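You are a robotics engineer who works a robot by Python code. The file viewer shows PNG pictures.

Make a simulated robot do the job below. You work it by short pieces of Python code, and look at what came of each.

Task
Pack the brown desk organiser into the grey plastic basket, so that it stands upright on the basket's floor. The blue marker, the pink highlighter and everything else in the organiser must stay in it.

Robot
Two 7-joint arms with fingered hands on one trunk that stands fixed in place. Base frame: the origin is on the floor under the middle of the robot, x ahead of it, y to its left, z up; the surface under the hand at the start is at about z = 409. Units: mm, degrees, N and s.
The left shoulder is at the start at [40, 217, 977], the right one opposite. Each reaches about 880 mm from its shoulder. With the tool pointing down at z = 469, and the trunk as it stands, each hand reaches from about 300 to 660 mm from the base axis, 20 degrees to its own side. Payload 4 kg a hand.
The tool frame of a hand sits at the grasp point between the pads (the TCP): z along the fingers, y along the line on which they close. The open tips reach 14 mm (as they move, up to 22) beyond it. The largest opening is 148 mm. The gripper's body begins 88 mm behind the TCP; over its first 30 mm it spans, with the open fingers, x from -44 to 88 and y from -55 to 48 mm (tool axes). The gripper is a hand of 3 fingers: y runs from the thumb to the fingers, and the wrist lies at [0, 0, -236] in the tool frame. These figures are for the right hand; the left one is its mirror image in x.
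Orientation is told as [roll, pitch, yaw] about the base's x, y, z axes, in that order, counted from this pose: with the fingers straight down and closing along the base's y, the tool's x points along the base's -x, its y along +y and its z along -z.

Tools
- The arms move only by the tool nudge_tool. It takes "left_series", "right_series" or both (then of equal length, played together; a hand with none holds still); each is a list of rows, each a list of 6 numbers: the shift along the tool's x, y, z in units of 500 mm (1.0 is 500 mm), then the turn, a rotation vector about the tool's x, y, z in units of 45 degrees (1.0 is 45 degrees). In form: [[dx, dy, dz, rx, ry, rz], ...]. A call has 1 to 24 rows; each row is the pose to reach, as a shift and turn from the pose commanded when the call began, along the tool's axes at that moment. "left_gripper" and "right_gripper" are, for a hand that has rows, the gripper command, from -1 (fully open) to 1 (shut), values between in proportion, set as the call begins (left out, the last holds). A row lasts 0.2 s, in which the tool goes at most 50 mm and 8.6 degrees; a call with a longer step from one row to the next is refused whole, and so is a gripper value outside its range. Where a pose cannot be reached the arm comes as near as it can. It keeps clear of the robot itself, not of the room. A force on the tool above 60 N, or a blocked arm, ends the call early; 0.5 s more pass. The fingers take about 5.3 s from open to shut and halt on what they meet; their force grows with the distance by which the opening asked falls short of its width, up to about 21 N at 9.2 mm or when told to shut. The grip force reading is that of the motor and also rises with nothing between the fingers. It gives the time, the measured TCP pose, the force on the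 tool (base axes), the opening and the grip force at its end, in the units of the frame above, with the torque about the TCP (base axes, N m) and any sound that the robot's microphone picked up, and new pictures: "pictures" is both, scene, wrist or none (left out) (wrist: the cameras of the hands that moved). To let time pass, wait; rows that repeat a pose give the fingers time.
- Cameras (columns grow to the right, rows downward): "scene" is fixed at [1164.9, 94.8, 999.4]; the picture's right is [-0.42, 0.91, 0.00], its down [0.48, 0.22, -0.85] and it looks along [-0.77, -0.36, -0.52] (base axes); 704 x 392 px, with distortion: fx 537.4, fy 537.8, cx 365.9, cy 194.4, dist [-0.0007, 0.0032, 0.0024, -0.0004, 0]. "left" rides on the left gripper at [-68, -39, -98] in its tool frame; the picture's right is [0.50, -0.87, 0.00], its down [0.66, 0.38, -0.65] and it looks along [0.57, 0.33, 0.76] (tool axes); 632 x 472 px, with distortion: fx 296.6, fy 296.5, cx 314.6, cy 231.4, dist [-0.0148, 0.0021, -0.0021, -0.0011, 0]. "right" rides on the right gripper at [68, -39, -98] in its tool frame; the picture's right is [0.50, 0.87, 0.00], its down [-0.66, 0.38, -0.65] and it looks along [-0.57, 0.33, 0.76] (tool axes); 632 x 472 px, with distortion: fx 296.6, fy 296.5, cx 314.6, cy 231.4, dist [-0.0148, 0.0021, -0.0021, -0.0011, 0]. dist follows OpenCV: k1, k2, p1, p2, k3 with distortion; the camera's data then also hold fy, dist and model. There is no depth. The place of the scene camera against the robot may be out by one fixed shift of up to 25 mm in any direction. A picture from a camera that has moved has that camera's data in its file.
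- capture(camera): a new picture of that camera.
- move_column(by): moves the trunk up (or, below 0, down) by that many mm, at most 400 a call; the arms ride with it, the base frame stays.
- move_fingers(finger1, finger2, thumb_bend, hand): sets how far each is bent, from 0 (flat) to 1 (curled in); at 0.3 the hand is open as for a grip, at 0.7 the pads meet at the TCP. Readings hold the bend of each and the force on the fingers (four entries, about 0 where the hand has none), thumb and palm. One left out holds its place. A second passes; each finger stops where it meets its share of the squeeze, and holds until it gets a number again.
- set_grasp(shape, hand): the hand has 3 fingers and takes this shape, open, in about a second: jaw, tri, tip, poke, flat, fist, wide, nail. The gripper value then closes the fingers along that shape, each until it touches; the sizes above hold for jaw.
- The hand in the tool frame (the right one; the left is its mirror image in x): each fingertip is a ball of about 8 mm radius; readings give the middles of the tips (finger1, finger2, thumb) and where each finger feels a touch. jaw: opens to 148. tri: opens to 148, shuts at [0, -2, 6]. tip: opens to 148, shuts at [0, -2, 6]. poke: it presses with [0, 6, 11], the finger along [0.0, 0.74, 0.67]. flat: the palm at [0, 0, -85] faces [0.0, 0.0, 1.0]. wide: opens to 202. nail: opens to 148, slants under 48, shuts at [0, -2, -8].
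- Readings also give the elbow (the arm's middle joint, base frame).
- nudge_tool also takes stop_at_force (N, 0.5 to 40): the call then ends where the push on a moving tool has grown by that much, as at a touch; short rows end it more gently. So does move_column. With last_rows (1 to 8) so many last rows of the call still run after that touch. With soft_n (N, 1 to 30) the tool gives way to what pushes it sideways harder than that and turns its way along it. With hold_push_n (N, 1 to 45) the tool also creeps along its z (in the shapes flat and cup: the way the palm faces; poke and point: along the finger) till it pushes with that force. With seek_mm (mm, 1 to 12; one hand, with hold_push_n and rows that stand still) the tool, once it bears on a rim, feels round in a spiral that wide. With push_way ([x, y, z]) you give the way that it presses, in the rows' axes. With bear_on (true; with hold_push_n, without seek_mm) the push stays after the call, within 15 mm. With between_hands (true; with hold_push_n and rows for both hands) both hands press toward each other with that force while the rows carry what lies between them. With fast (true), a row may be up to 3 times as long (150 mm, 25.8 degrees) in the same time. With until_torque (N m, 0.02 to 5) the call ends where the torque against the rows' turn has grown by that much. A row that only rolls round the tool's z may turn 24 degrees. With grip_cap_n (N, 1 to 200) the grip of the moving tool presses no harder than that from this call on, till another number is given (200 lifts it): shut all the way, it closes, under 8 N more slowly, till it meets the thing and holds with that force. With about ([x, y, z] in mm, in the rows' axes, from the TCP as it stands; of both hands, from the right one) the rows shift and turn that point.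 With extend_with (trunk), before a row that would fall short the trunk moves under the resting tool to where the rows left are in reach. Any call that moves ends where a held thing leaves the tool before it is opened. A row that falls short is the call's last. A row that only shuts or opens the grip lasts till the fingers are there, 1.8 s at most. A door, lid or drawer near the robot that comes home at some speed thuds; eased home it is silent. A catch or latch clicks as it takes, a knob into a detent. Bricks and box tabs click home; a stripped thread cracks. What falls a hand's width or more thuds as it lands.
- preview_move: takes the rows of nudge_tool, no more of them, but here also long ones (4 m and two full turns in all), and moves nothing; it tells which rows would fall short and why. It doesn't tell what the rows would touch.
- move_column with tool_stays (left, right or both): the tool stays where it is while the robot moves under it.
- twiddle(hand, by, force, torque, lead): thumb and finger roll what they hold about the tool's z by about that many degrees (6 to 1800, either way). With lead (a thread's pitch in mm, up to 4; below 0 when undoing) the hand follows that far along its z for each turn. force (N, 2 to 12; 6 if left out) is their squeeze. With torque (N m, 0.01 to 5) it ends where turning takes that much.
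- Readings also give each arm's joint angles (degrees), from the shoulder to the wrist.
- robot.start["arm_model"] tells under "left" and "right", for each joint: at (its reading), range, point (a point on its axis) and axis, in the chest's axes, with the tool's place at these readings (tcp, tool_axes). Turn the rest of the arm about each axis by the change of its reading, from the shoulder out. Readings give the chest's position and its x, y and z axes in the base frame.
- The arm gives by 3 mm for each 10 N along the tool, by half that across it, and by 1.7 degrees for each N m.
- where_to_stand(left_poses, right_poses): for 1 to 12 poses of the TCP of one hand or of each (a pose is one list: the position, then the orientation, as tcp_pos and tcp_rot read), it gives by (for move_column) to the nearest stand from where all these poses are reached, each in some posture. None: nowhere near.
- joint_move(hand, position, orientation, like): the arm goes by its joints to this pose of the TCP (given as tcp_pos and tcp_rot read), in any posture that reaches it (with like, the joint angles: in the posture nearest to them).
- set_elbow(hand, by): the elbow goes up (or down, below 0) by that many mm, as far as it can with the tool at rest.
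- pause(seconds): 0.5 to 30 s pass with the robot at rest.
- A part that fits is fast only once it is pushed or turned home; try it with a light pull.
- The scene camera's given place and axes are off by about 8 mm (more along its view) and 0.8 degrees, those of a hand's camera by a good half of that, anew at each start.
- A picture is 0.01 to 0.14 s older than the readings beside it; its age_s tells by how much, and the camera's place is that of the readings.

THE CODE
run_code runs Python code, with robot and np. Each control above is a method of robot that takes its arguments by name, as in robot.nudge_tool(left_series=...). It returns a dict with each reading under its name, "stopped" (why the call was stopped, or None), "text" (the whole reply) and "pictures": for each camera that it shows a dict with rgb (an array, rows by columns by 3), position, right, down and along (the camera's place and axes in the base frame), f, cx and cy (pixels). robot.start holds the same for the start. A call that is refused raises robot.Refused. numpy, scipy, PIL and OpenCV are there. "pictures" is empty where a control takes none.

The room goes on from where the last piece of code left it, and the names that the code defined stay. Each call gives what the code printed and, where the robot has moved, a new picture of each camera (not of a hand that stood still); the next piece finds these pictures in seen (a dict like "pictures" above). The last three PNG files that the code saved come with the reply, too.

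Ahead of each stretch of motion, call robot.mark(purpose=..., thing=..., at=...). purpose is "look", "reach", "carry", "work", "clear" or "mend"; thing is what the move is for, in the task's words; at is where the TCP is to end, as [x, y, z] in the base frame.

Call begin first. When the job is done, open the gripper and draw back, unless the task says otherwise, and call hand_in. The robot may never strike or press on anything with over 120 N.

Request:
begin()

```text
The code runs in /workdir/runs/start0.
time_s: 0.0
left_tcp_pos: [448.1, 63.5, 702.0]
left_tcp_rot: [0.1, 0.2, 0.0]
left_wrist_force: [0.7, 1.1, 0.1]
left_torque: [0.01, 0.05, -0.01]
left_gripper_width: 147.9
left_gripper_force: 0.0
left_shape: jaw
left_bend: [0.3, 0.3, 0.3]
left_finger forces: [0.0, 0.1, 0.0, 0.0, 0.0, 0.0]
left_fingertips: [[-71.0, 40.5, 6.5], [71.1, 41.1, 5.9], [-0.3, -82.0, 5.8]]
left_joint angles: [97.1, 22.2, -106.6, 107.7, -114.2, 89.1, -31.9]
left_elbow: [384.3, 325.3, 1011.1]
right_tcp_pos: [360.8, -347.4, 657.4]
right_tcp_rot: [0.1, 0.0, 0.0]
right_wrist_force: [0.3, -0.1, -0.1]
right_torque: [0.01, 0.02, 0.0]
right_gripper_width: 147.9
right_gripper_force: 0.1
right_shape: jaw
right_bend: [0.3, 0.3, 0.3]
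right_finger forces: [0.0, 0.1, 0.1, 0.0, 0.1, 0.0]
right_fingertips: [[71.0, 41.0, 6.3], [-71.2, 41.2, 6.3], [0.3, -81.5, 5.6]]
right_joint angles: [53.5, 70.0, -62.9, 126.3, 111.6, -110.6, -1.0]
right_elbow: [169.5, -548.5, 899.4]
trunk travel left (down, up): [-147.0, 359.0]
chest position: [3.6, -1.0, 975.7]
chest axes: [[1.0, 0.0, -0.004], [0.0, 1.0, 0.0013], [0.004, -0.0013, 1.0]]
at 0 s; pictures: scene, right, left
```

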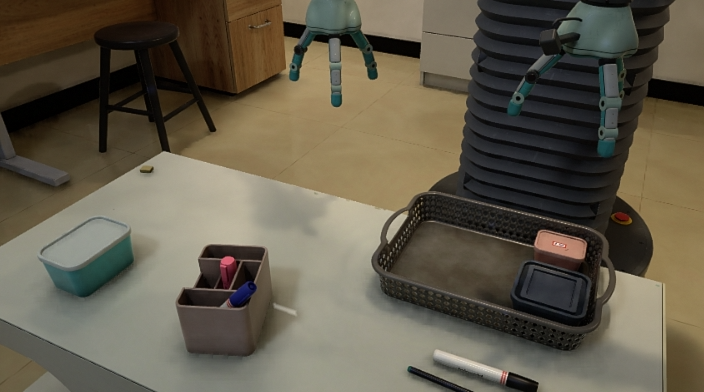

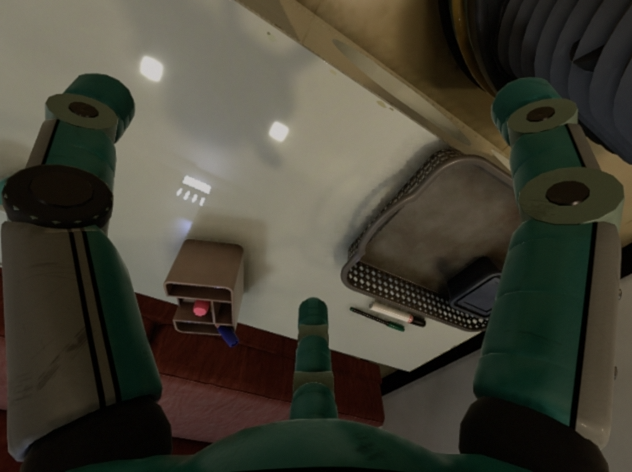

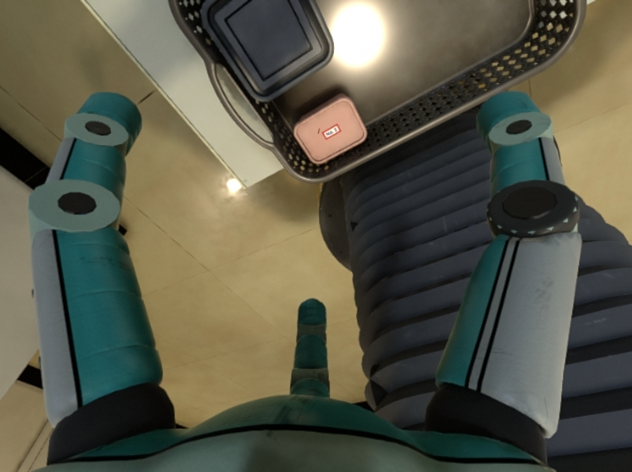

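```python
import cv2, os
from PIL import Image
S=robot.start
print(S.keys())
for k,v in S['pictures'].items():
    print(k,{a:(b if a!='rgb' else b.shape) for a,b in v.items()})
P0=S['pictures']
def crop(p,box,s,name):
    im=Image.fromarray(p['rgb']).crop(box)
    im=im.resize((im.width*s,im.height*s),Image.BICUBIC); im.save(name)
crop(P0['scene'],(160,225,310,370),7,'a.png')
crop(P0['scene'],(360,170,640,380),4,'b.png')
crop(P0['right'],(140,220,280,360),7,'c.png')
print(S['arm_model'])
```

```text
dict_keys(['stopped', 'text', 'time_s', 'left_tcp_pos', 'left_tcp_rot', 'left_wrist_force', 'left_torque', 'left_gripper_width', 'left_gripper_force', 'left_shape', 'left_bend', 'left_finger forces', 'left_fingertips', 'left_joint angles', 'left_elbow', 'right_tcp_pos', 'right_tcp_rot', 'right_wrist_force', 'right_torque', 'right_gripper_width', 'right_gripper_force', 'right_shape', 'right_bend', 'right_finger forces', 'right_fingertips', 'right_joint angles', 'right_elbow', 'trunk travel left (down, up)', 'chest position', 'chest axes', 'pictures', 'arm_model'])
scene {'position': array([1164.9,   94.8,  999.4]), 'right': array([-0.4217,  0.9067,  0.    ]), 'down': array([ 0.4755,  0.2212, -0.8514]), 'along': array([-0.772 , -0.3591, -0.5245]), 'f': 537.4, 'cx': 365.9, 'cy': 194.4, 'fy': 537.8, 'dist': array([-0.0007,  0.0032,  0.0024, -0.0004,  0.    ]), 'model': 'radial', 'age_s': 0.117, 'rgb': (392, 704, 3)}
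right {'position': array([ 294.7, -386.4,  756.2]), 'right': array([-5.010e-01,  8.654e-01,  1.000e-04]), 'down': array([0.6546, 0.3788, 0.6542]), 'along': array([ 0.5661,  0.3278, -0.7563]), 'f': 296.6, 'cx': 314.6, 'cy': 231.4, 'fy': 296.5, 'dist': array([-0.0148,  0.0021, -0.0021, -0.0011,  0.    ]), 'model': 'radial', 'age_s': 0.099, 'rgb': (472, 632, 3)}
left {'position': array([515.4,  22.7, 801.2]), 'right': array([-0.4992, -0.8665, -0.0012]), 'down': array([-0.6558,  0.3769,  0.6541]), 'along': array([-0.5664,  0.3272, -0.7564]), 'f': 296.6, 'cx': 314.6, 'cy': 231.4, 'fy': 296.5, 'dist': array([-0.0148,  0.0021, -0.0021, -0.0011,  0.    ]), 'model': 'radial', 'age_s': 0.107, 'rgb': (472, 632, 3)}
{'left': {'at': [97.13, 22.23, -106.57, 107.72, -114.18, 89.07, -31.92], 'range': [[-66.0, 170.0], [-23.0, 147.0], [-147.0, 147.0], [2.0, 144.0], [-164.0, 164.0], [-164.0, 164.0], [-172.0, 172.0]], 'point': [[36.1, 147.7, 0.8], [36.1, 217.9, 0.7], [136.7, 259.3, 13.6], [383.3, 329.4, 36.7], [421.9, 246.7, 14.8], [440.4, 65.3, -34.3], [440.8, 65.2, -89.3]], 'axis': [[0.0, -1.0, 0.0013], [-0.128, 0.0013, 0.9918], [-0.9181, -0.3785, -0.118], [0.0157, 0.2628, -0.9647], [-0.098, 0.9606, 0.26], [0.7315, 0.4587, 0.5045], [-0.0069, 0.0016, 1.0]], 'slides': [False, False, False, False, False, False, False], 'tcp': [442.1, 64.9, -270.0], 'tool_axes': [[-1.0, -0.0002, -0.0069], [-0.0002, 1.0, -0.0016], [0.0069, -0.0016, -1.0]]}, 'right': {'at': [53.49, 70.05, -62.86, 126.31, 111.63, -110.6, -0.98], 'range': [[-66.0, 170.0], [-23.0, 147.0], [-147.0, 147.0], [2.0, 144.0], [-164.0, 164.0], [-164.0, 164.0], [-172.0, 172.0]], 'point': [[36.1, -145.1, 1.2], [36.1, -215.3, 1.3], [66.2, -318.3, -20.7], [164.9, -549.6, -75.9], [241.6, -495.7, -81.6], [354.5, -344.3, -78.6], [355.0, -344.5,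 -133.6]], 'axis': [[0.0, -1.0, 0.0013], [-0.5918, -0.0011, -0.8061], [0.275, -0.9403, -0.2007], [0.181, -0.1544, 0.9713], [0.598, 0.8013, 0.0159], [0.8698, -0.0152, -0.4931], [0.0081, -0.0032, -1.0]], 'slides': [False, False, False, False, False, False, False], 'tcp': [356.4, -345.1, -314.3], 'tool_axes': [[-1.0, -0.0014, -0.0081], [-0.0014, 1.0, -0.0032], [0.0081, -0.0032, -1.0]]}}
at 0 s; pictures: a.png, b.png, c.png
```

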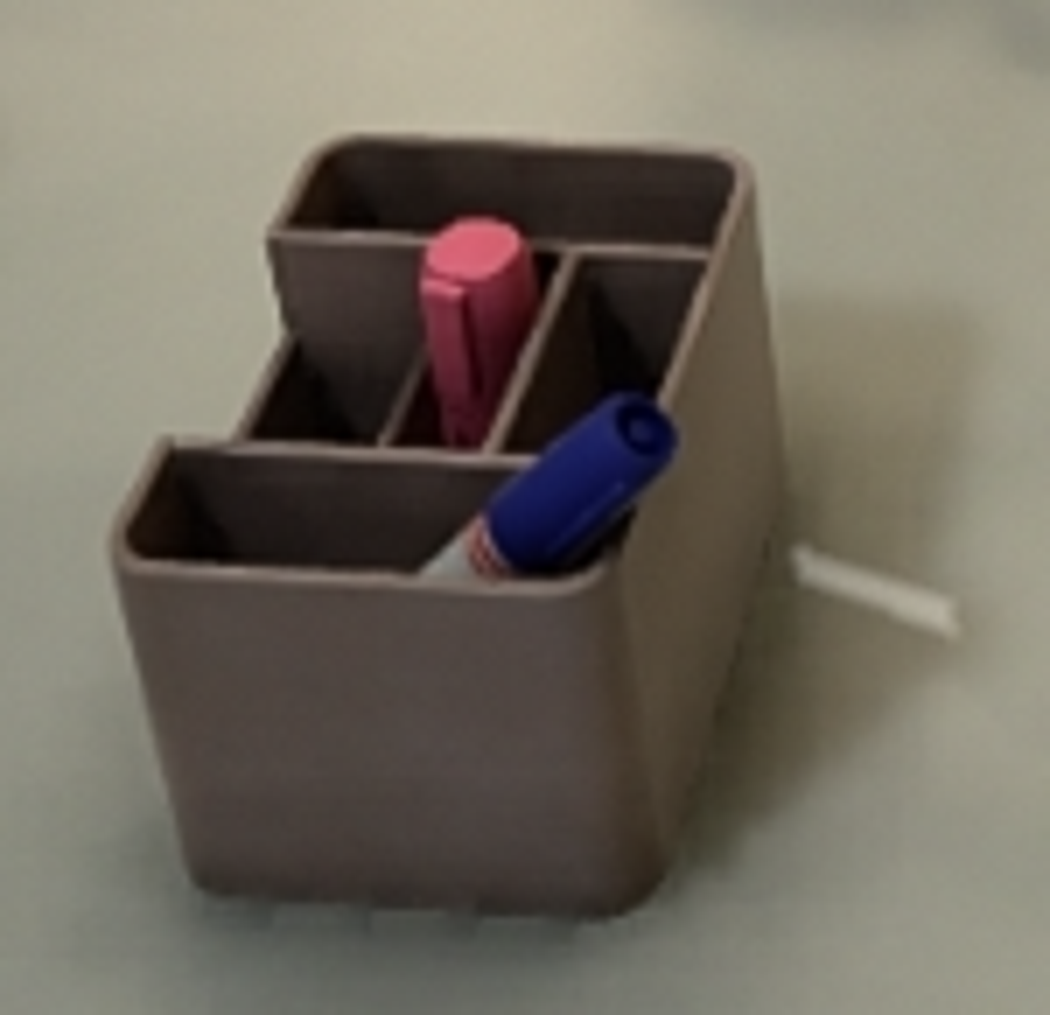

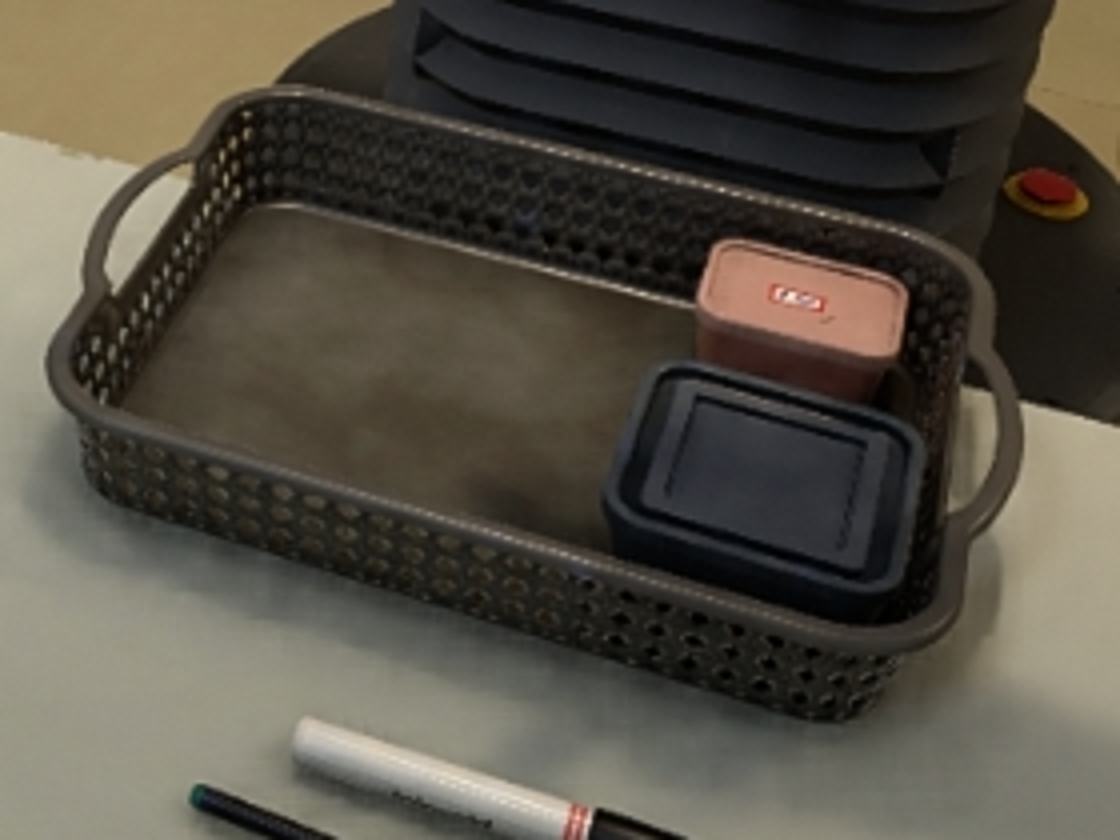

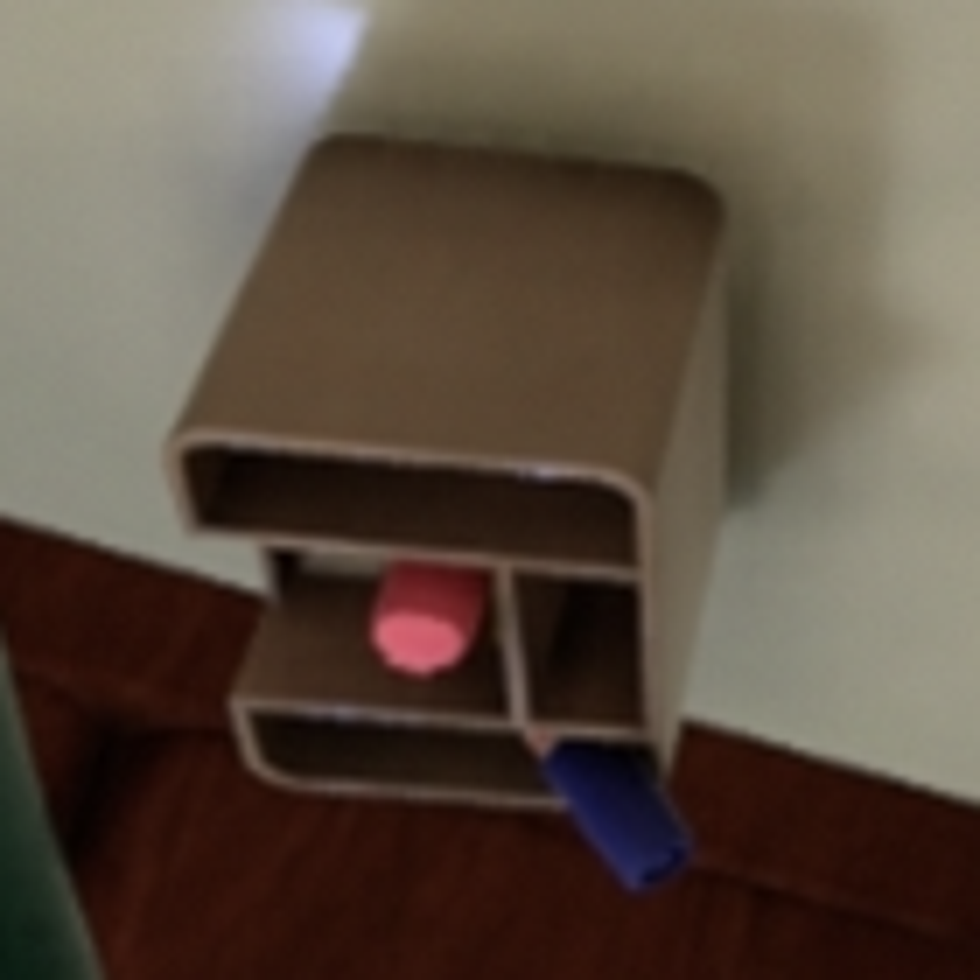

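```python
def ray(p,u,v):
    K=np.array([[p['f'],0,p['cx']],[0,p['fy'],p['cy']],[0,0,1]])
    x,y=cv2.undistortPoints(np.array([[[u,v]]],float),K,np.array(p['dist']))[0,0]
    d=np.array(p['right'])*x+np.array(p['down'])*y+np.array(p['along'])
    return np.array(p['position'],float),d/np.linalg.norm(d)
def onz(p,u,v,z):
    o,d=ray(p,u,v); return o+d*(z-o[2])/d[2]
def proj(p,X):
    X=np.atleast_2d(np.array(X,float))-p['position']
    c=np.stack([X@p['right'],X@p['down'],X@p['along']],1)
    K=np.array([[p['f'],0,p['cx']],[0,p['fy'],p['cy']],[0,0,1]])
    return cv2.projectPoints(c,np.zeros(3),np.zeros(3),K,np.array(p['dist']))[0][:,0]
def tri(rs):
    A=np.zeros((3,3));b=np.zeros(3)
    for o,d in rs:
        M=np.eye(3)-np.outer(d,d);A+=M;b+=M@o
    X=np.linalg.solve(A,b)
    return X,[np.linalg.norm(np.cross(X-o,d)) for o,d in rs]
def uc(pt,off,s): return (off[0]+(pt[0]+.5)/s-.5, off[1]+(pt[1]+.5)/s-.5)
np.set_printoptions(precision=1,suppress=True)
pairs={'fardivR':((712,255),(645,578)),'fardivL':((272,237),(192,532)),'Tfar':((572,248),(503,563)),'Tnear':((492,455),(520,725)),'neardivL':((165,443),(238,703)),'pink':((476,247),(420,642)),'blue':((645,428),(662,868))}
for k,(a,b) in pairs.items():
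    print(k,*tri([ray(P0['scene'],*uc(a,(160,225),7)),ray(P0['right'],*uc(b,(140,220),7))]))
print('bottom scene',[onz(P0['scene'],*uc(a,(160,225),7),409) for a in [(200,893),(620,915),(665,880),(790,520)]])
print('bottom right',[onz(P0['right'],*uc(a,(140,220),7),409) for a in [(325,135),(680,170),(725,205)]])
# fingertips in scene
for h in ['left','right']:
    T=np.array(S[h+'_tcp_pos'])
    for t in S[h+'_fingertips']:
        X=T+np.array(t)*[-1,1,-1]; print(h,X,proj(P0['scene'],X))
crop(P0['scene'],(270,20,400,120),8,'a.png')
crop(P0['right'],(320,130,540,350),5,'b.png')
crop(P0['left'],(160,0,600,210),3,'c.png')
```

```text
fardivR [ 663.7 -310.   499.2] [np.float64(1.1107169320955763), np.float64(1.1107169320956038)]
fardivL [ 697.6 -396.2  498.9] [np.float64(0.8577494938311653), np.float64(0.857749493831167)]
Tfar [ 674.  -337.5  499.2] [np.float64(0.43501386150423826), np.float64(0.4350138615042332)]
Tnear [ 732.8 -315.   497.8] [np.float64(1.2900682833991515), np.float64(1.2900682833993256)]
neardivL [ 757.4 -373.5  498.2] [np.float64(0.4635292649302688), np.float64(0.46352926493034036)]
pink [ 692.9 -346.2  510.2] [np.float64(0.4005202986337839), np.float64(0.400520298633902)]
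blue [ 734.3 -275.3  520.7] [np.float64(1.9552031946374329), np.float64(1.9552031946377366)]
bottom scene [array([ 788. , -358.5,  409. ]), array([ 757. , -277.9,  409. ]), array([ 745.6, -275. ,  409. ]), array([ 645.6, -310.8,  409. ])]
bottom right [array([ 670.4, -404.4,  409. ]), array([ 640.3, -330.9,  409. ]), array([ 645.7, -317.9,  409. ])]
left [519.1 104.  695.5] [[596.1 156.6]]
left [377.  104.6 696.1] [[605.6 114.3]]
left [448.4 -18.5 696.2] [[508.1 117.7]]
right [ 289.8 -306.4  651.1] [[368.7  82.8]]
right [ 432.  -306.2  651.1] [[333.1 109.7]]
right [ 360.5 -428.9  651.8] [[292.4  84.8]]
at 0 s; pictures: a.png, b.png, c.png
```

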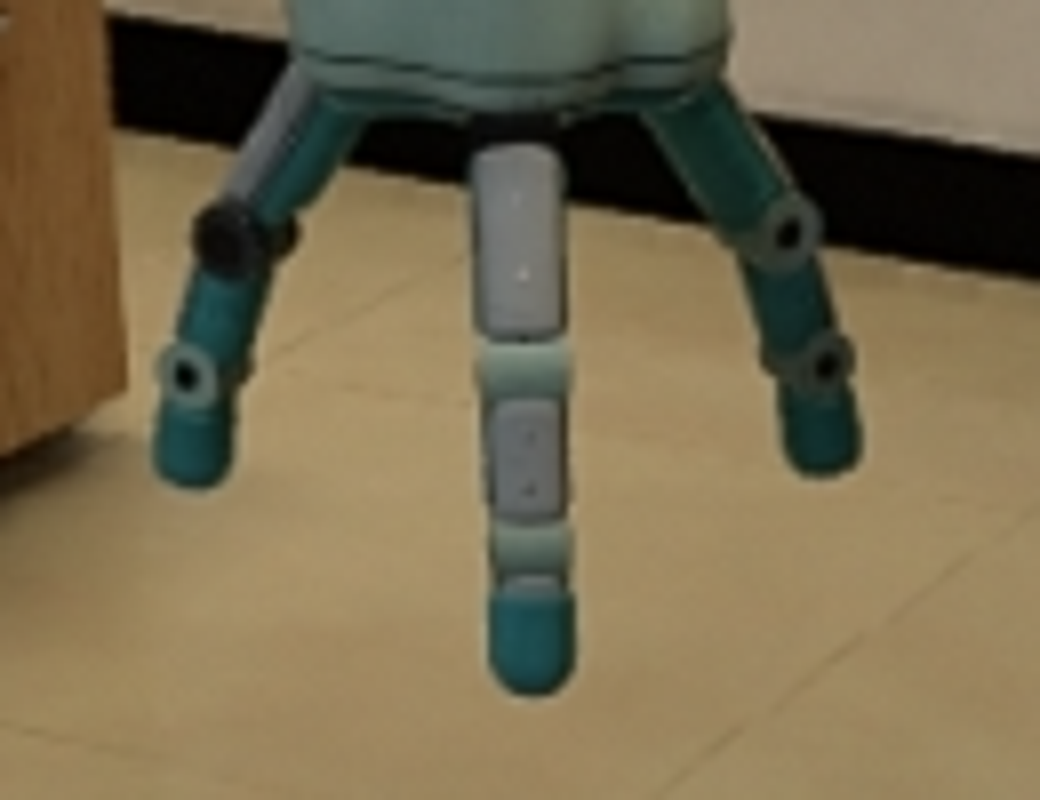

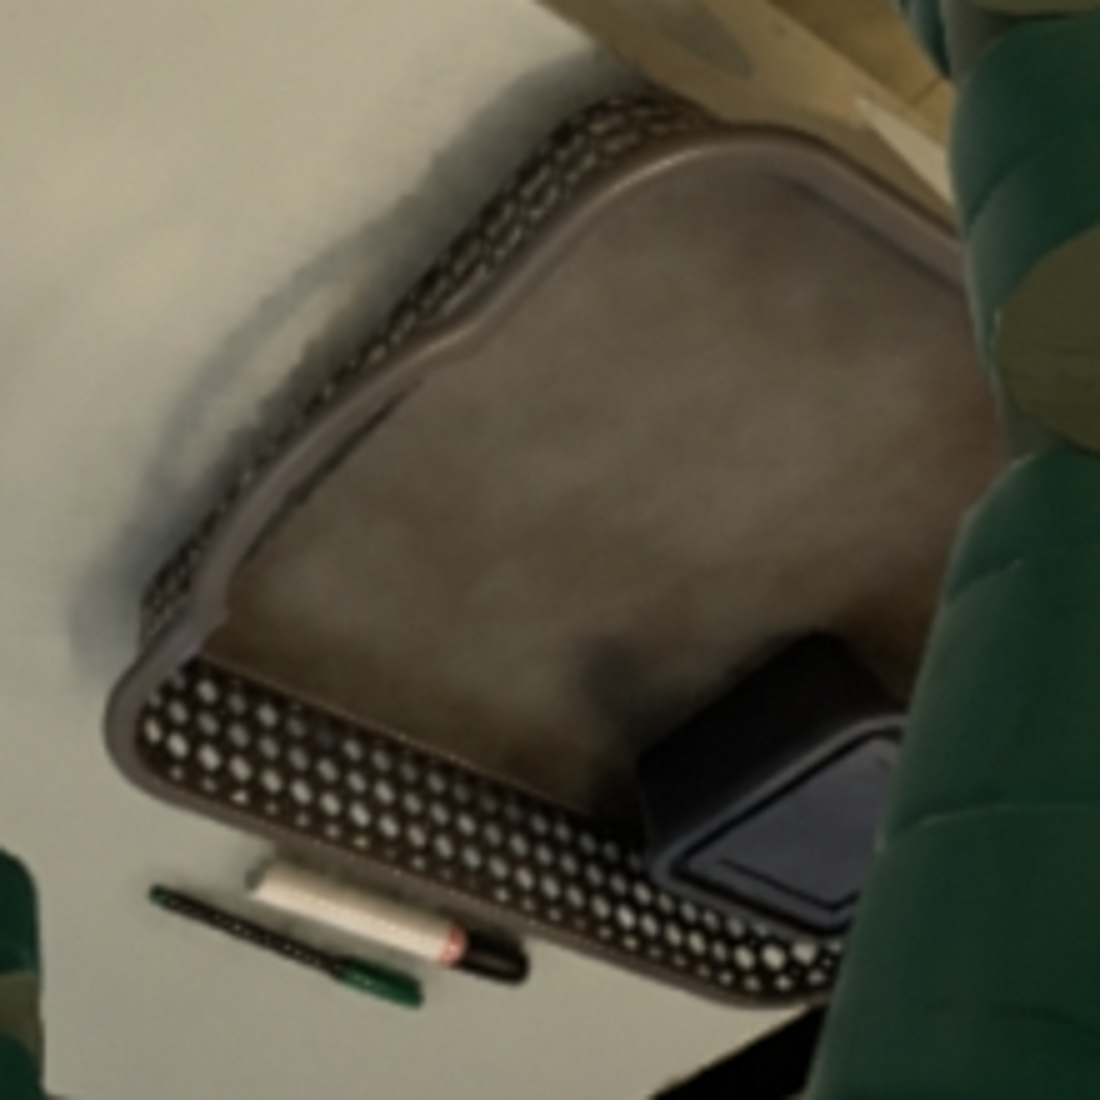

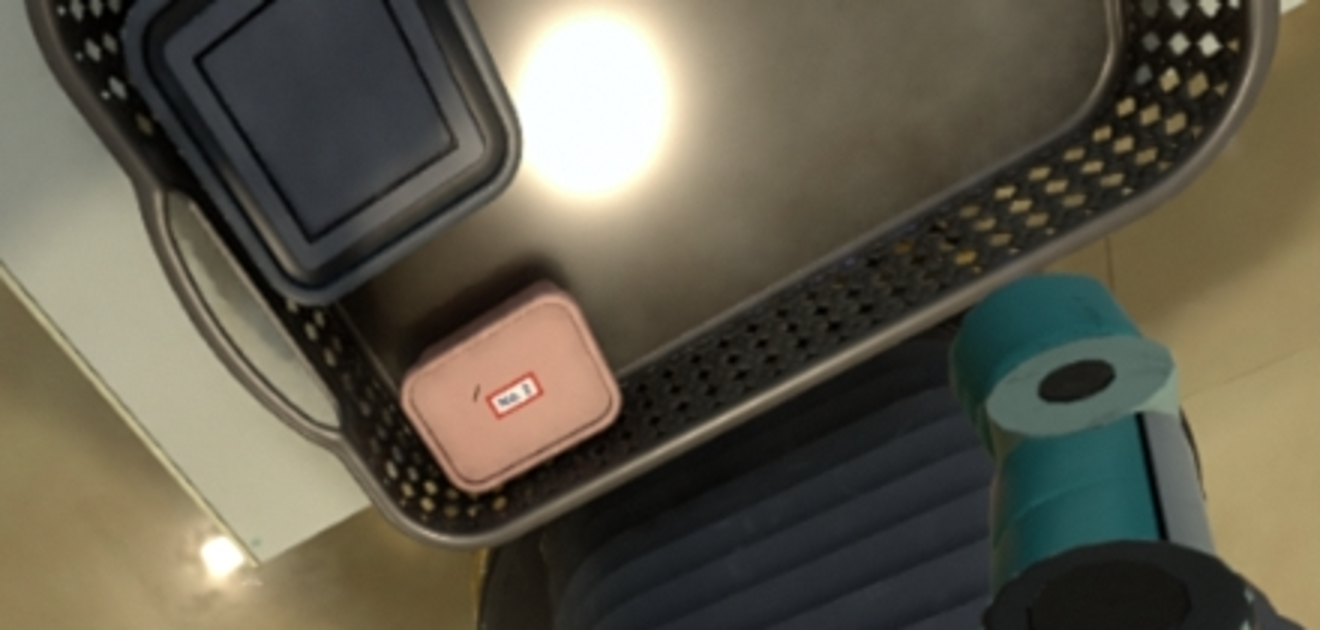

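```python
crop(P0['scene'],(495,70,635,170),8,'a.png')
crop(P0['scene'],(390,332,560,392),7,'b.png')
crop(P0['right'],(335,285,445,345),10,'c.png')
```

```text
at 0 s; pictures: a.png, b.png, c.png
```

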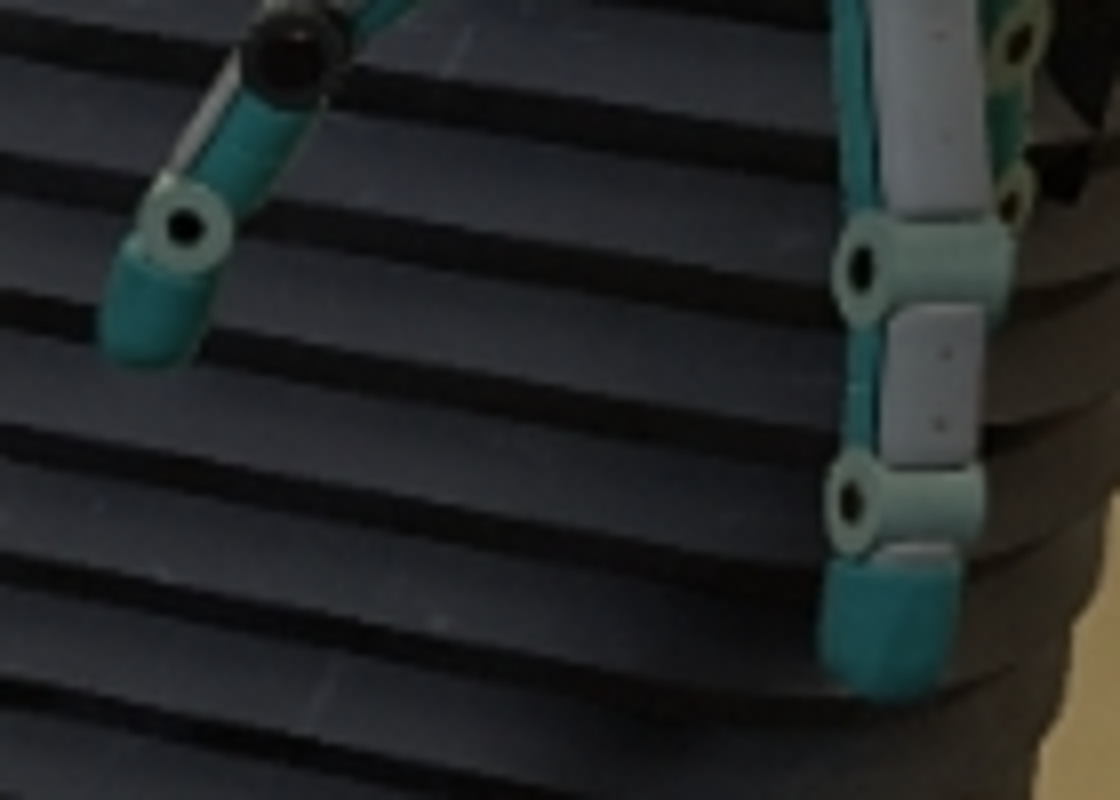

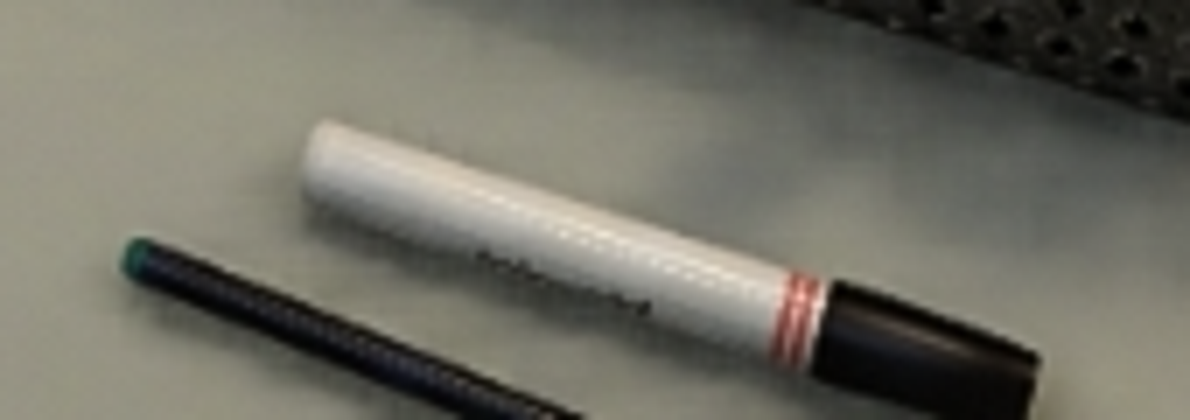

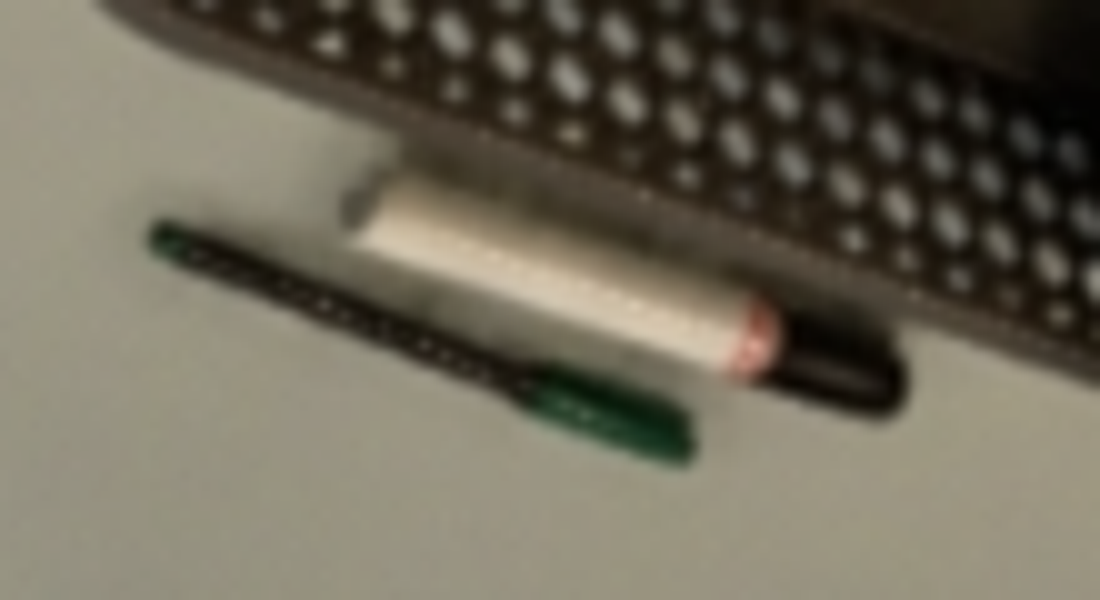

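```python
from scipy.optimize import least_squares
from scipy.spatial.transform import Rotation as Rot
R0=np.diag([-1.,1,-1])
def Rtool(rpy): return Rot.from_euler('xyz',rpy,degrees=True).as_matrix()@R0
def tips(r,h): return np.array(r[h+'_tcp_pos'])+np.array(r[h+'_fingertips'])@Rtool(r[h+'_tcp_rot']).T
def adj(p,x):
    # x: shift and rotation in the camera's own axes
    q=dict(p); A=np.stack([p['right'],p['down'],p['along']],1)
    q['position']=np.array(p['position'])+A@x[:3]
    B=A@Rot.from_rotvec(np.radians(x[3:6])).as_matrix()
    q['right'],q['down'],q['along']=B.T
    return q
tl,tr=tips(S,'left'),tips(S,'right')
known=[(tr[0],uc((822,440),(270,20),8)),(tr[1],uc((531,655),(270,20),8)),(tr[2],uc((192,452),(270,20),8)),
       (tl[0],uc((885,645),(495,70),8)),(tl[2],uc((148,322),(495,70),8))]
obs={k:[('scene',uc(a,(160,225),7)),('right',uc(b,(140,220),7))] for k,(a,b) in pairs.items()}
obs['green']=[('scene',uc((135,258),(390,332),7)),('right',uc((162,240),(335,285),10))]
obs['red']=[('scene',uc((797,320),(390,332),7)),('right',uc((752,338),(335,285),10))]
obs['wend']=[('scene',uc((315,160),(390,332),7)),('right',uc((365,208),(335,285),10))]
obs['label']=[('scene',uc((798,298),(360,170),4)),('left',uc((514,396),(160,0),3))]
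obs['lid1']=[('scene',uc((697,394),(360,170),4)),('left',uc((457,146),(160,0),3))]
obs['lid2']=[('scene',uc((868,446),(360,170),4)),('left',uc((311,243),(160,0),3))]
obs['tcorner']=[('scene',(664.5,282.5)),('left',uc((259,566),(160,0),3))]
names=list(obs)
X0=np.array([tri([ray(P0[c],*uv) for c,uv in obs[k]])[0] for k in names])
def cams(x): return {c:adj(P0[c],x[6*i:6*i+6]) for i,c in enumerate(['scene','right','left'])}
def res(x):
    C=cams(x); X=dict(zip(names,x[18:].reshape(-1,3))); r=[]
    for P,uv in known: r+=list((proj(C['scene'],P)[0]-uv)/1.0)
    for k in names:
        for c,uv in obs[k]: r+=list((proj(C[c],X[k])[0]-uv)/0.7)
    r+=list(x[:3]/14)+list(x[3:6]/0.6)+list(x[6:9]/3)+list(x[9:12]/0.35)+list(x[12:15]/3)+list(x[15:18]/0.35)
    r+=[(X['green'][2]-413)/3,(X['red'][2]-418)/3,(X['wend'][2]-418)/3,(X['tcorner'][2]-409)/3]
    zs=np.array([X[k][2] for k in names[:5]]); r+=list((zs-zs.mean())/0.7)
    return np.array(r)
sol=least_squares(res,np.r_[np.zeros(18),X0.ravel()])
np.set_printoptions(precision=2)
print(sol.x[:18].reshape(3,6),sol.cost); print(sol.fun[:10])
C0=cams(sol.x); XX=dict(zip(names,sol.x[18:].reshape(-1,3)))
np.set_printoptions(precision=1)
for k in names: print(k,XX[k])
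zt=np.mean([XX[k][2] for k in names[:5]])
print('bottom scene',[onz(C0['scene'],*uc(a,(160,225),7),409) for a in [(200,893),(620,915),(665,880),(790,520)]])
print('bottom right',[onz(C0['right'],*uc(a,(140,220),7),409) for a in [(325,135),(680,170),(725,205)]])
def ortho(p,z,x0,x1,y0,y1,s,name=None,grid=50):
    xs=np.arange(x1,x0,-1/s); ys=np.arange(y1,y0,-1/s)
    G=np.stack(list(np.meshgrid(xs,ys,indexing='ij'))+[np.full((len(xs),len(ys)),z)],-1)
    uv=proj(p,G.reshape(-1,3)).reshape(len(xs),len(ys),2).astype(np.float32)
    im=cv2.remap(p['rgb'],uv[...,0],uv[...,1],cv2.INTER_CUBIC)
    im=(255*(im/255.)**0.7).astype(np.uint8)
    for x in np.arange(np.ceil(x0/grid)*grid,x1,grid):
        r=int((x1-x)*s); cv2.line(im,(0,r),(im.shape[1],r),(255,255,0),1); cv2.putText(im,str(int(x)),(2,r-2),0,.45,(255,0,0))
    for y in np.arange(np.ceil(y0/grid)*grid,y1,grid):
        c=int((y1-y)*s); cv2.line(im,(c,0),(c,im.shape[0]),(255,255,0),1); cv2.putText(im,str(int(y)),(c+2,12),0,.45,(255,0,0))
    if name: Image.fromarray(im).save(name)
    return im
Image.fromarray(np.hstack([ortho(C0[c],zt,590,810,-440,-240,3) for c in ['scene','right']])).save('a.png')
Image.fromarray(np.hstack([ortho(C0[c],412,250,620,-220,220,1.3) for c in ['scene','right','left']])).save('b.png')
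Image.fromarray(np.hstack([ortho(C0[c],475,250,620,-220,220,1.3) for c in ['scene','right','left']])).save('c.png')
```

```text
[[ 0.1   1.51 15.22 -0.58 -0.27 -0.23]
 [ 2.66  1.82  0.46 -0.13  0.25 -0.19]
 [ 0.83  0.43 -3.29 -0.08 -0.14  0.01]] 8.870862478227354
[-0.62 -0.03 -0.65  0.17  0.55  0.35 -0.36 -0.22  1.13  0.22]
fardivR [ 671.6 -304.   495.9]
fardivL [ 705.1 -390.   495.7]
Tfar [ 681.9 -331.4  495.9]
Tnear [ 739.7 -308.4  495.9]
neardivL [ 763.9 -366.9  495.9]
pink [ 700.7 -339.9  507.2]
blue [ 741.3 -268.6  519.3]
green [692.7 -64.7 412.3]
red [656.   53.6 416.9]
wend [659.2 -40.6 416.7]
label [381.5  77.  450.9]
lid1 [469.8  51.8 457.7]
lid2 [469.6 113.6 455. ]
tcorner [350.5 244.3 407. ]
bottom scene [array([ 794.1, -351.4,  409. ]), array([ 763.3, -273.1,  409. ]), array([ 752.2, -270.3,  409. ]), array([ 655.8, -305.1,  409. ])]
bottom right [array([ 672.6, -398.5,  409. ]), array([ 642., -325.,  409.]), array([ 647.4, -311.8,  409. ])]
at 0 s; pictures: a.png, b.png, c.png
```

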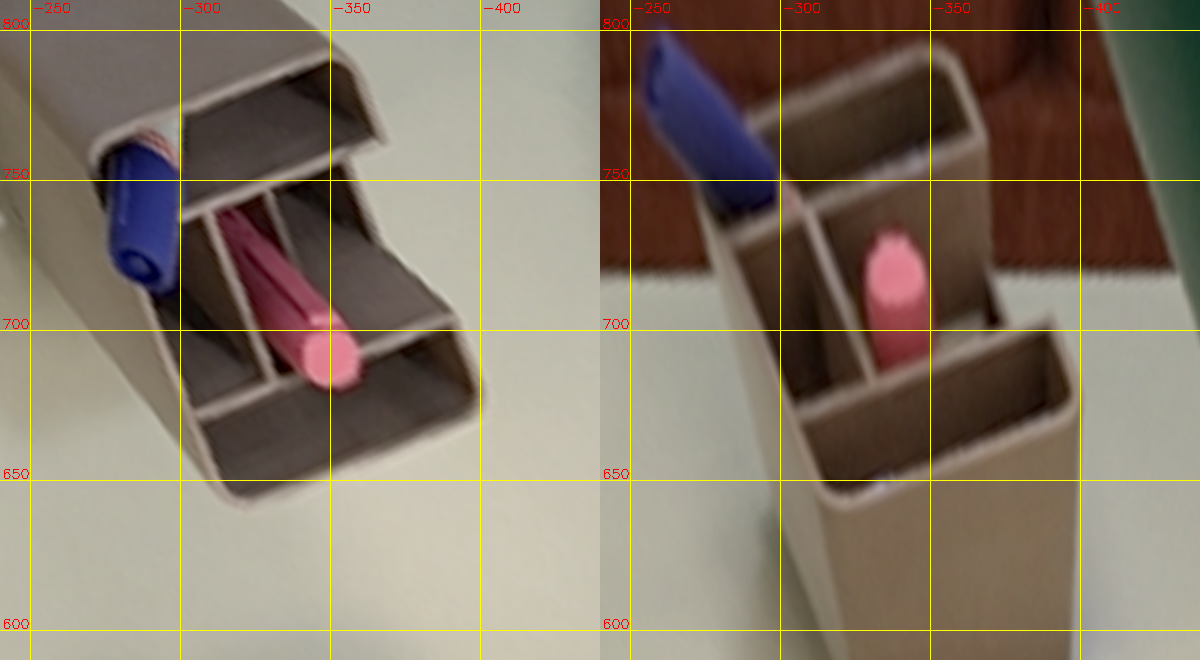

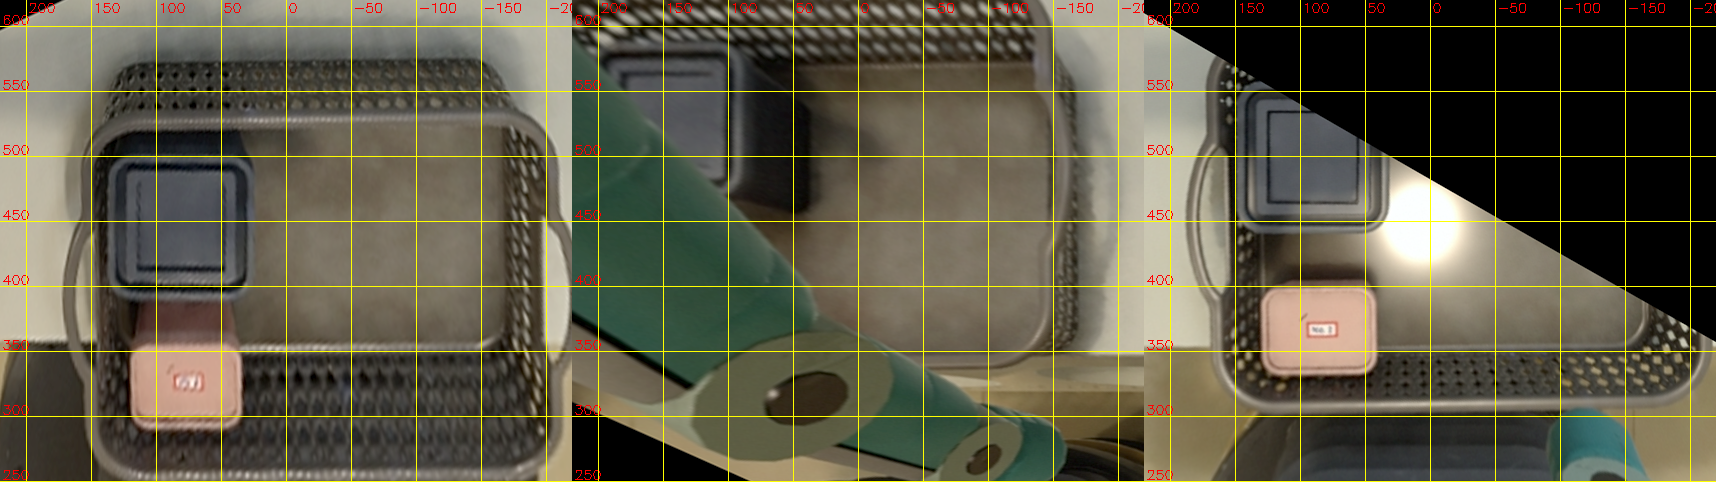

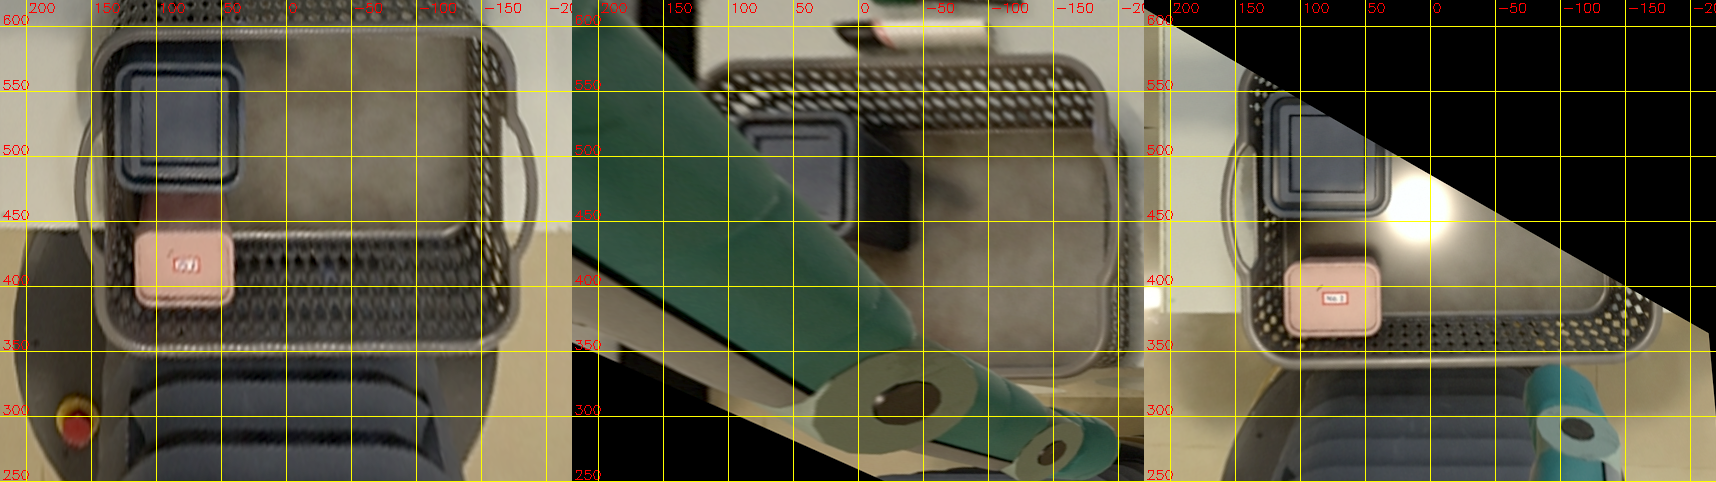

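```python
a=np.radians(21.5); U=np.array([np.cos(a),np.sin(a),0]); V=np.array([-np.sin(a),np.cos(a),0]); Z=np.array([0,0,1.])
c0=(XX['fardivR']+XX['neardivL'])/2; c0[2]=409
def loc(X): return np.array([(X-c0)@U,(X-c0)@V,(X-c0)@Z])
def onplane(p,uv,P,n):
    o,d=ray(p,*uv); return o+d*((P-o)@n)/(d@n)
for k in names[:7]: print(k,loc(XX[k]))
for pt in [(293,338),(238,435)]: print('low wall',loc(onplane(C0['scene'],uc(pt,(160,225),7),c0-46*V,V)), loc(onplane(C0['scene'],uc(pt,(160,225),7),c0-30.5*U,U)))
print('mid wall',loc(onplane(C0['scene'],uc((424,355),(160,225),7),c0-30.5*U,U)),loc(onplane(C0['scene'],uc((385,440),(160,225),7),c0-15*V,V)))
for pt in [(530,143),(350,575)]: print('end',loc(onz(C0['scene'],*uc(pt,(160,225),7),zt)))
for pt in [(400,452),(420,795)]: print('end',loc(onz(C0['right'],*uc(pt,(140,220),7),zt)))
Rr=Rtool(S['right_tcp_rot']); Tr=np.array(S['right_tcp_pos'])
for uv,w in [((83,109),8.4),((57,187),9.8)]:
    print('thumb joint',Rr.T@(onplane(P0['right'],uv,Tr+Rr[:,0]*w,Rr[:,0])-Tr))
Rl=Rtool(S['left_tcp_rot']); Tl=np.array(S['left_tcp_pos'])
for uv,w in [(uc((184,228),(495,70),8),-8.4),(uc((292,57),(495,70),8),-9.8)]:
    print('thumb joint L',Rl.T@(onplane(C0['scene'],uv,Tl+Rl[:,0]*w,Rl[:,0])-Tl))
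def rpy(R): return Rot.from_matrix(R@R0.T).as_euler('xyz',degrees=True)
for th in [10,14,17,20,25]:
    P=c0+30*V+52*Z
    print(th,Rtool([0,-th,21.5])[:,2],robot.where_to_stand(right_poses=[list(P)+[0,-th,21.5]])['text'])
```

```text
fardivR [-31.4  46.2  86.9]
fardivL [-31.8 -46.1  86.7]
Tfar [-31.9  16.9  86.9]
Tnear [30.3 17.1 86.9]
neardivL [ 31.4 -46.2  86.9]
pink [-17.5   2.1  98.2]
blue [ 46.4  53.5 110.3]
low wall [-30.6 -46.   60.5] [-30.5 -45.9  60.6]
low wall [  2.4 -46.   63.1] [-30.5 -62.6  32.6]
mid wall [-30.5 -18.3  57.5] [  3.7 -15.   64.7]
end [-66.2  -1.7  86.9]
end [64.   0.5 86.9]
end [-66.1  -0.3  86.9]
end [65.8 -9.3 86.9]
thumb joint [  8.4 -81.6 -12.9]
thumb joint [  9.8 -69.1 -45.9]
thumb joint L [ -8.4 -78.8 -15.1]
thumb joint L [ -9.8 -65.9 -47.3]
10 [ 0.2  0.1 -1. ] by: None
14 [ 0.2  0.1 -1. ] by: None
17 [ 0.3  0.1 -1. ] by: None
20 [ 0.3  0.1 -0.9] by: None
25 [ 0.4  0.2 -0.9] by: None
at 0 s; pictures: scene
```

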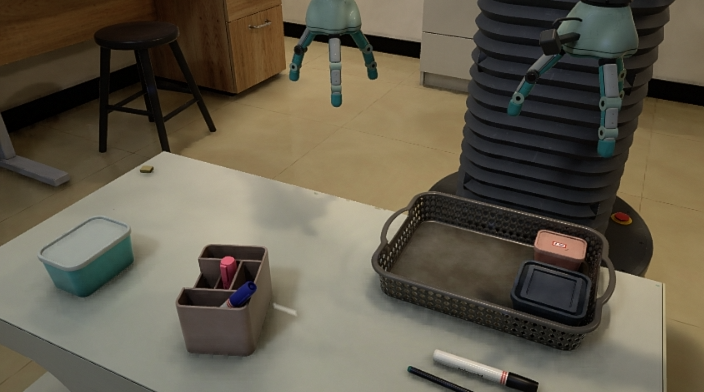

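```python
np.set_printoptions(precision=2)
def row(P0_,R0_,P,R):
    return list(R0_.T@(np.array(P)-P0_)/500)+list(np.degrees(Rot.from_matrix(R0_.T@R).as_rotvec())/45)
P=c0+30*V+52*Z
for th in [28,31,35,40,45,55]:
    print(th,robot.where_to_stand(right_poses=[list(P)+[0,-th,21.5]])['text'])
for th in [15,20,25,30,35]:
    print(th,robot.preview_move(right_series=[row(Tr,Rr,P+140*Z,Rtool([0,-th,21.5]))])['text'])
```

```text
28 by: None
31 by: -100.0
35 by: -100.0
40 by: -100.0
45 by: -100.0
55 by: -100.0
15 every row is in reach
right fingertips at the last pose, as now bent (base frame): [[630.0, -293.0, 578.0], [757.0, -242.0, 615.0], [739.0, -382.0, 597.0]]
20 every row is in reach
right fingertips at the last pose, as now bent (base frame): [[632.0, -292.0, 572.0], [756.0, -242.0, 621.0], [739.0, -381.0, 597.0]]
25 every row is in reach
right fingertips at the last pose, as now bent (base frame): [[634.0, -291.0, 567.0], [754.0, -243.0, 627.0], [739.0, -381.0, 597.0]]
30 every row is in reach
right fingertips at the last pose, as now bent (base frame): [[638.0, -289.0, 562.0], [752.0, -244.0, 633.0], [740.0, -381.0, 598.0]]
35 every row is in reach
right fingertips at the last pose, as now bent (base frame): [[641.0, -288.0, 557.0], [749.0, -245.0, 638.0], [740.0, -381.0, 598.0]]
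at 0 s; pictures: scene
```

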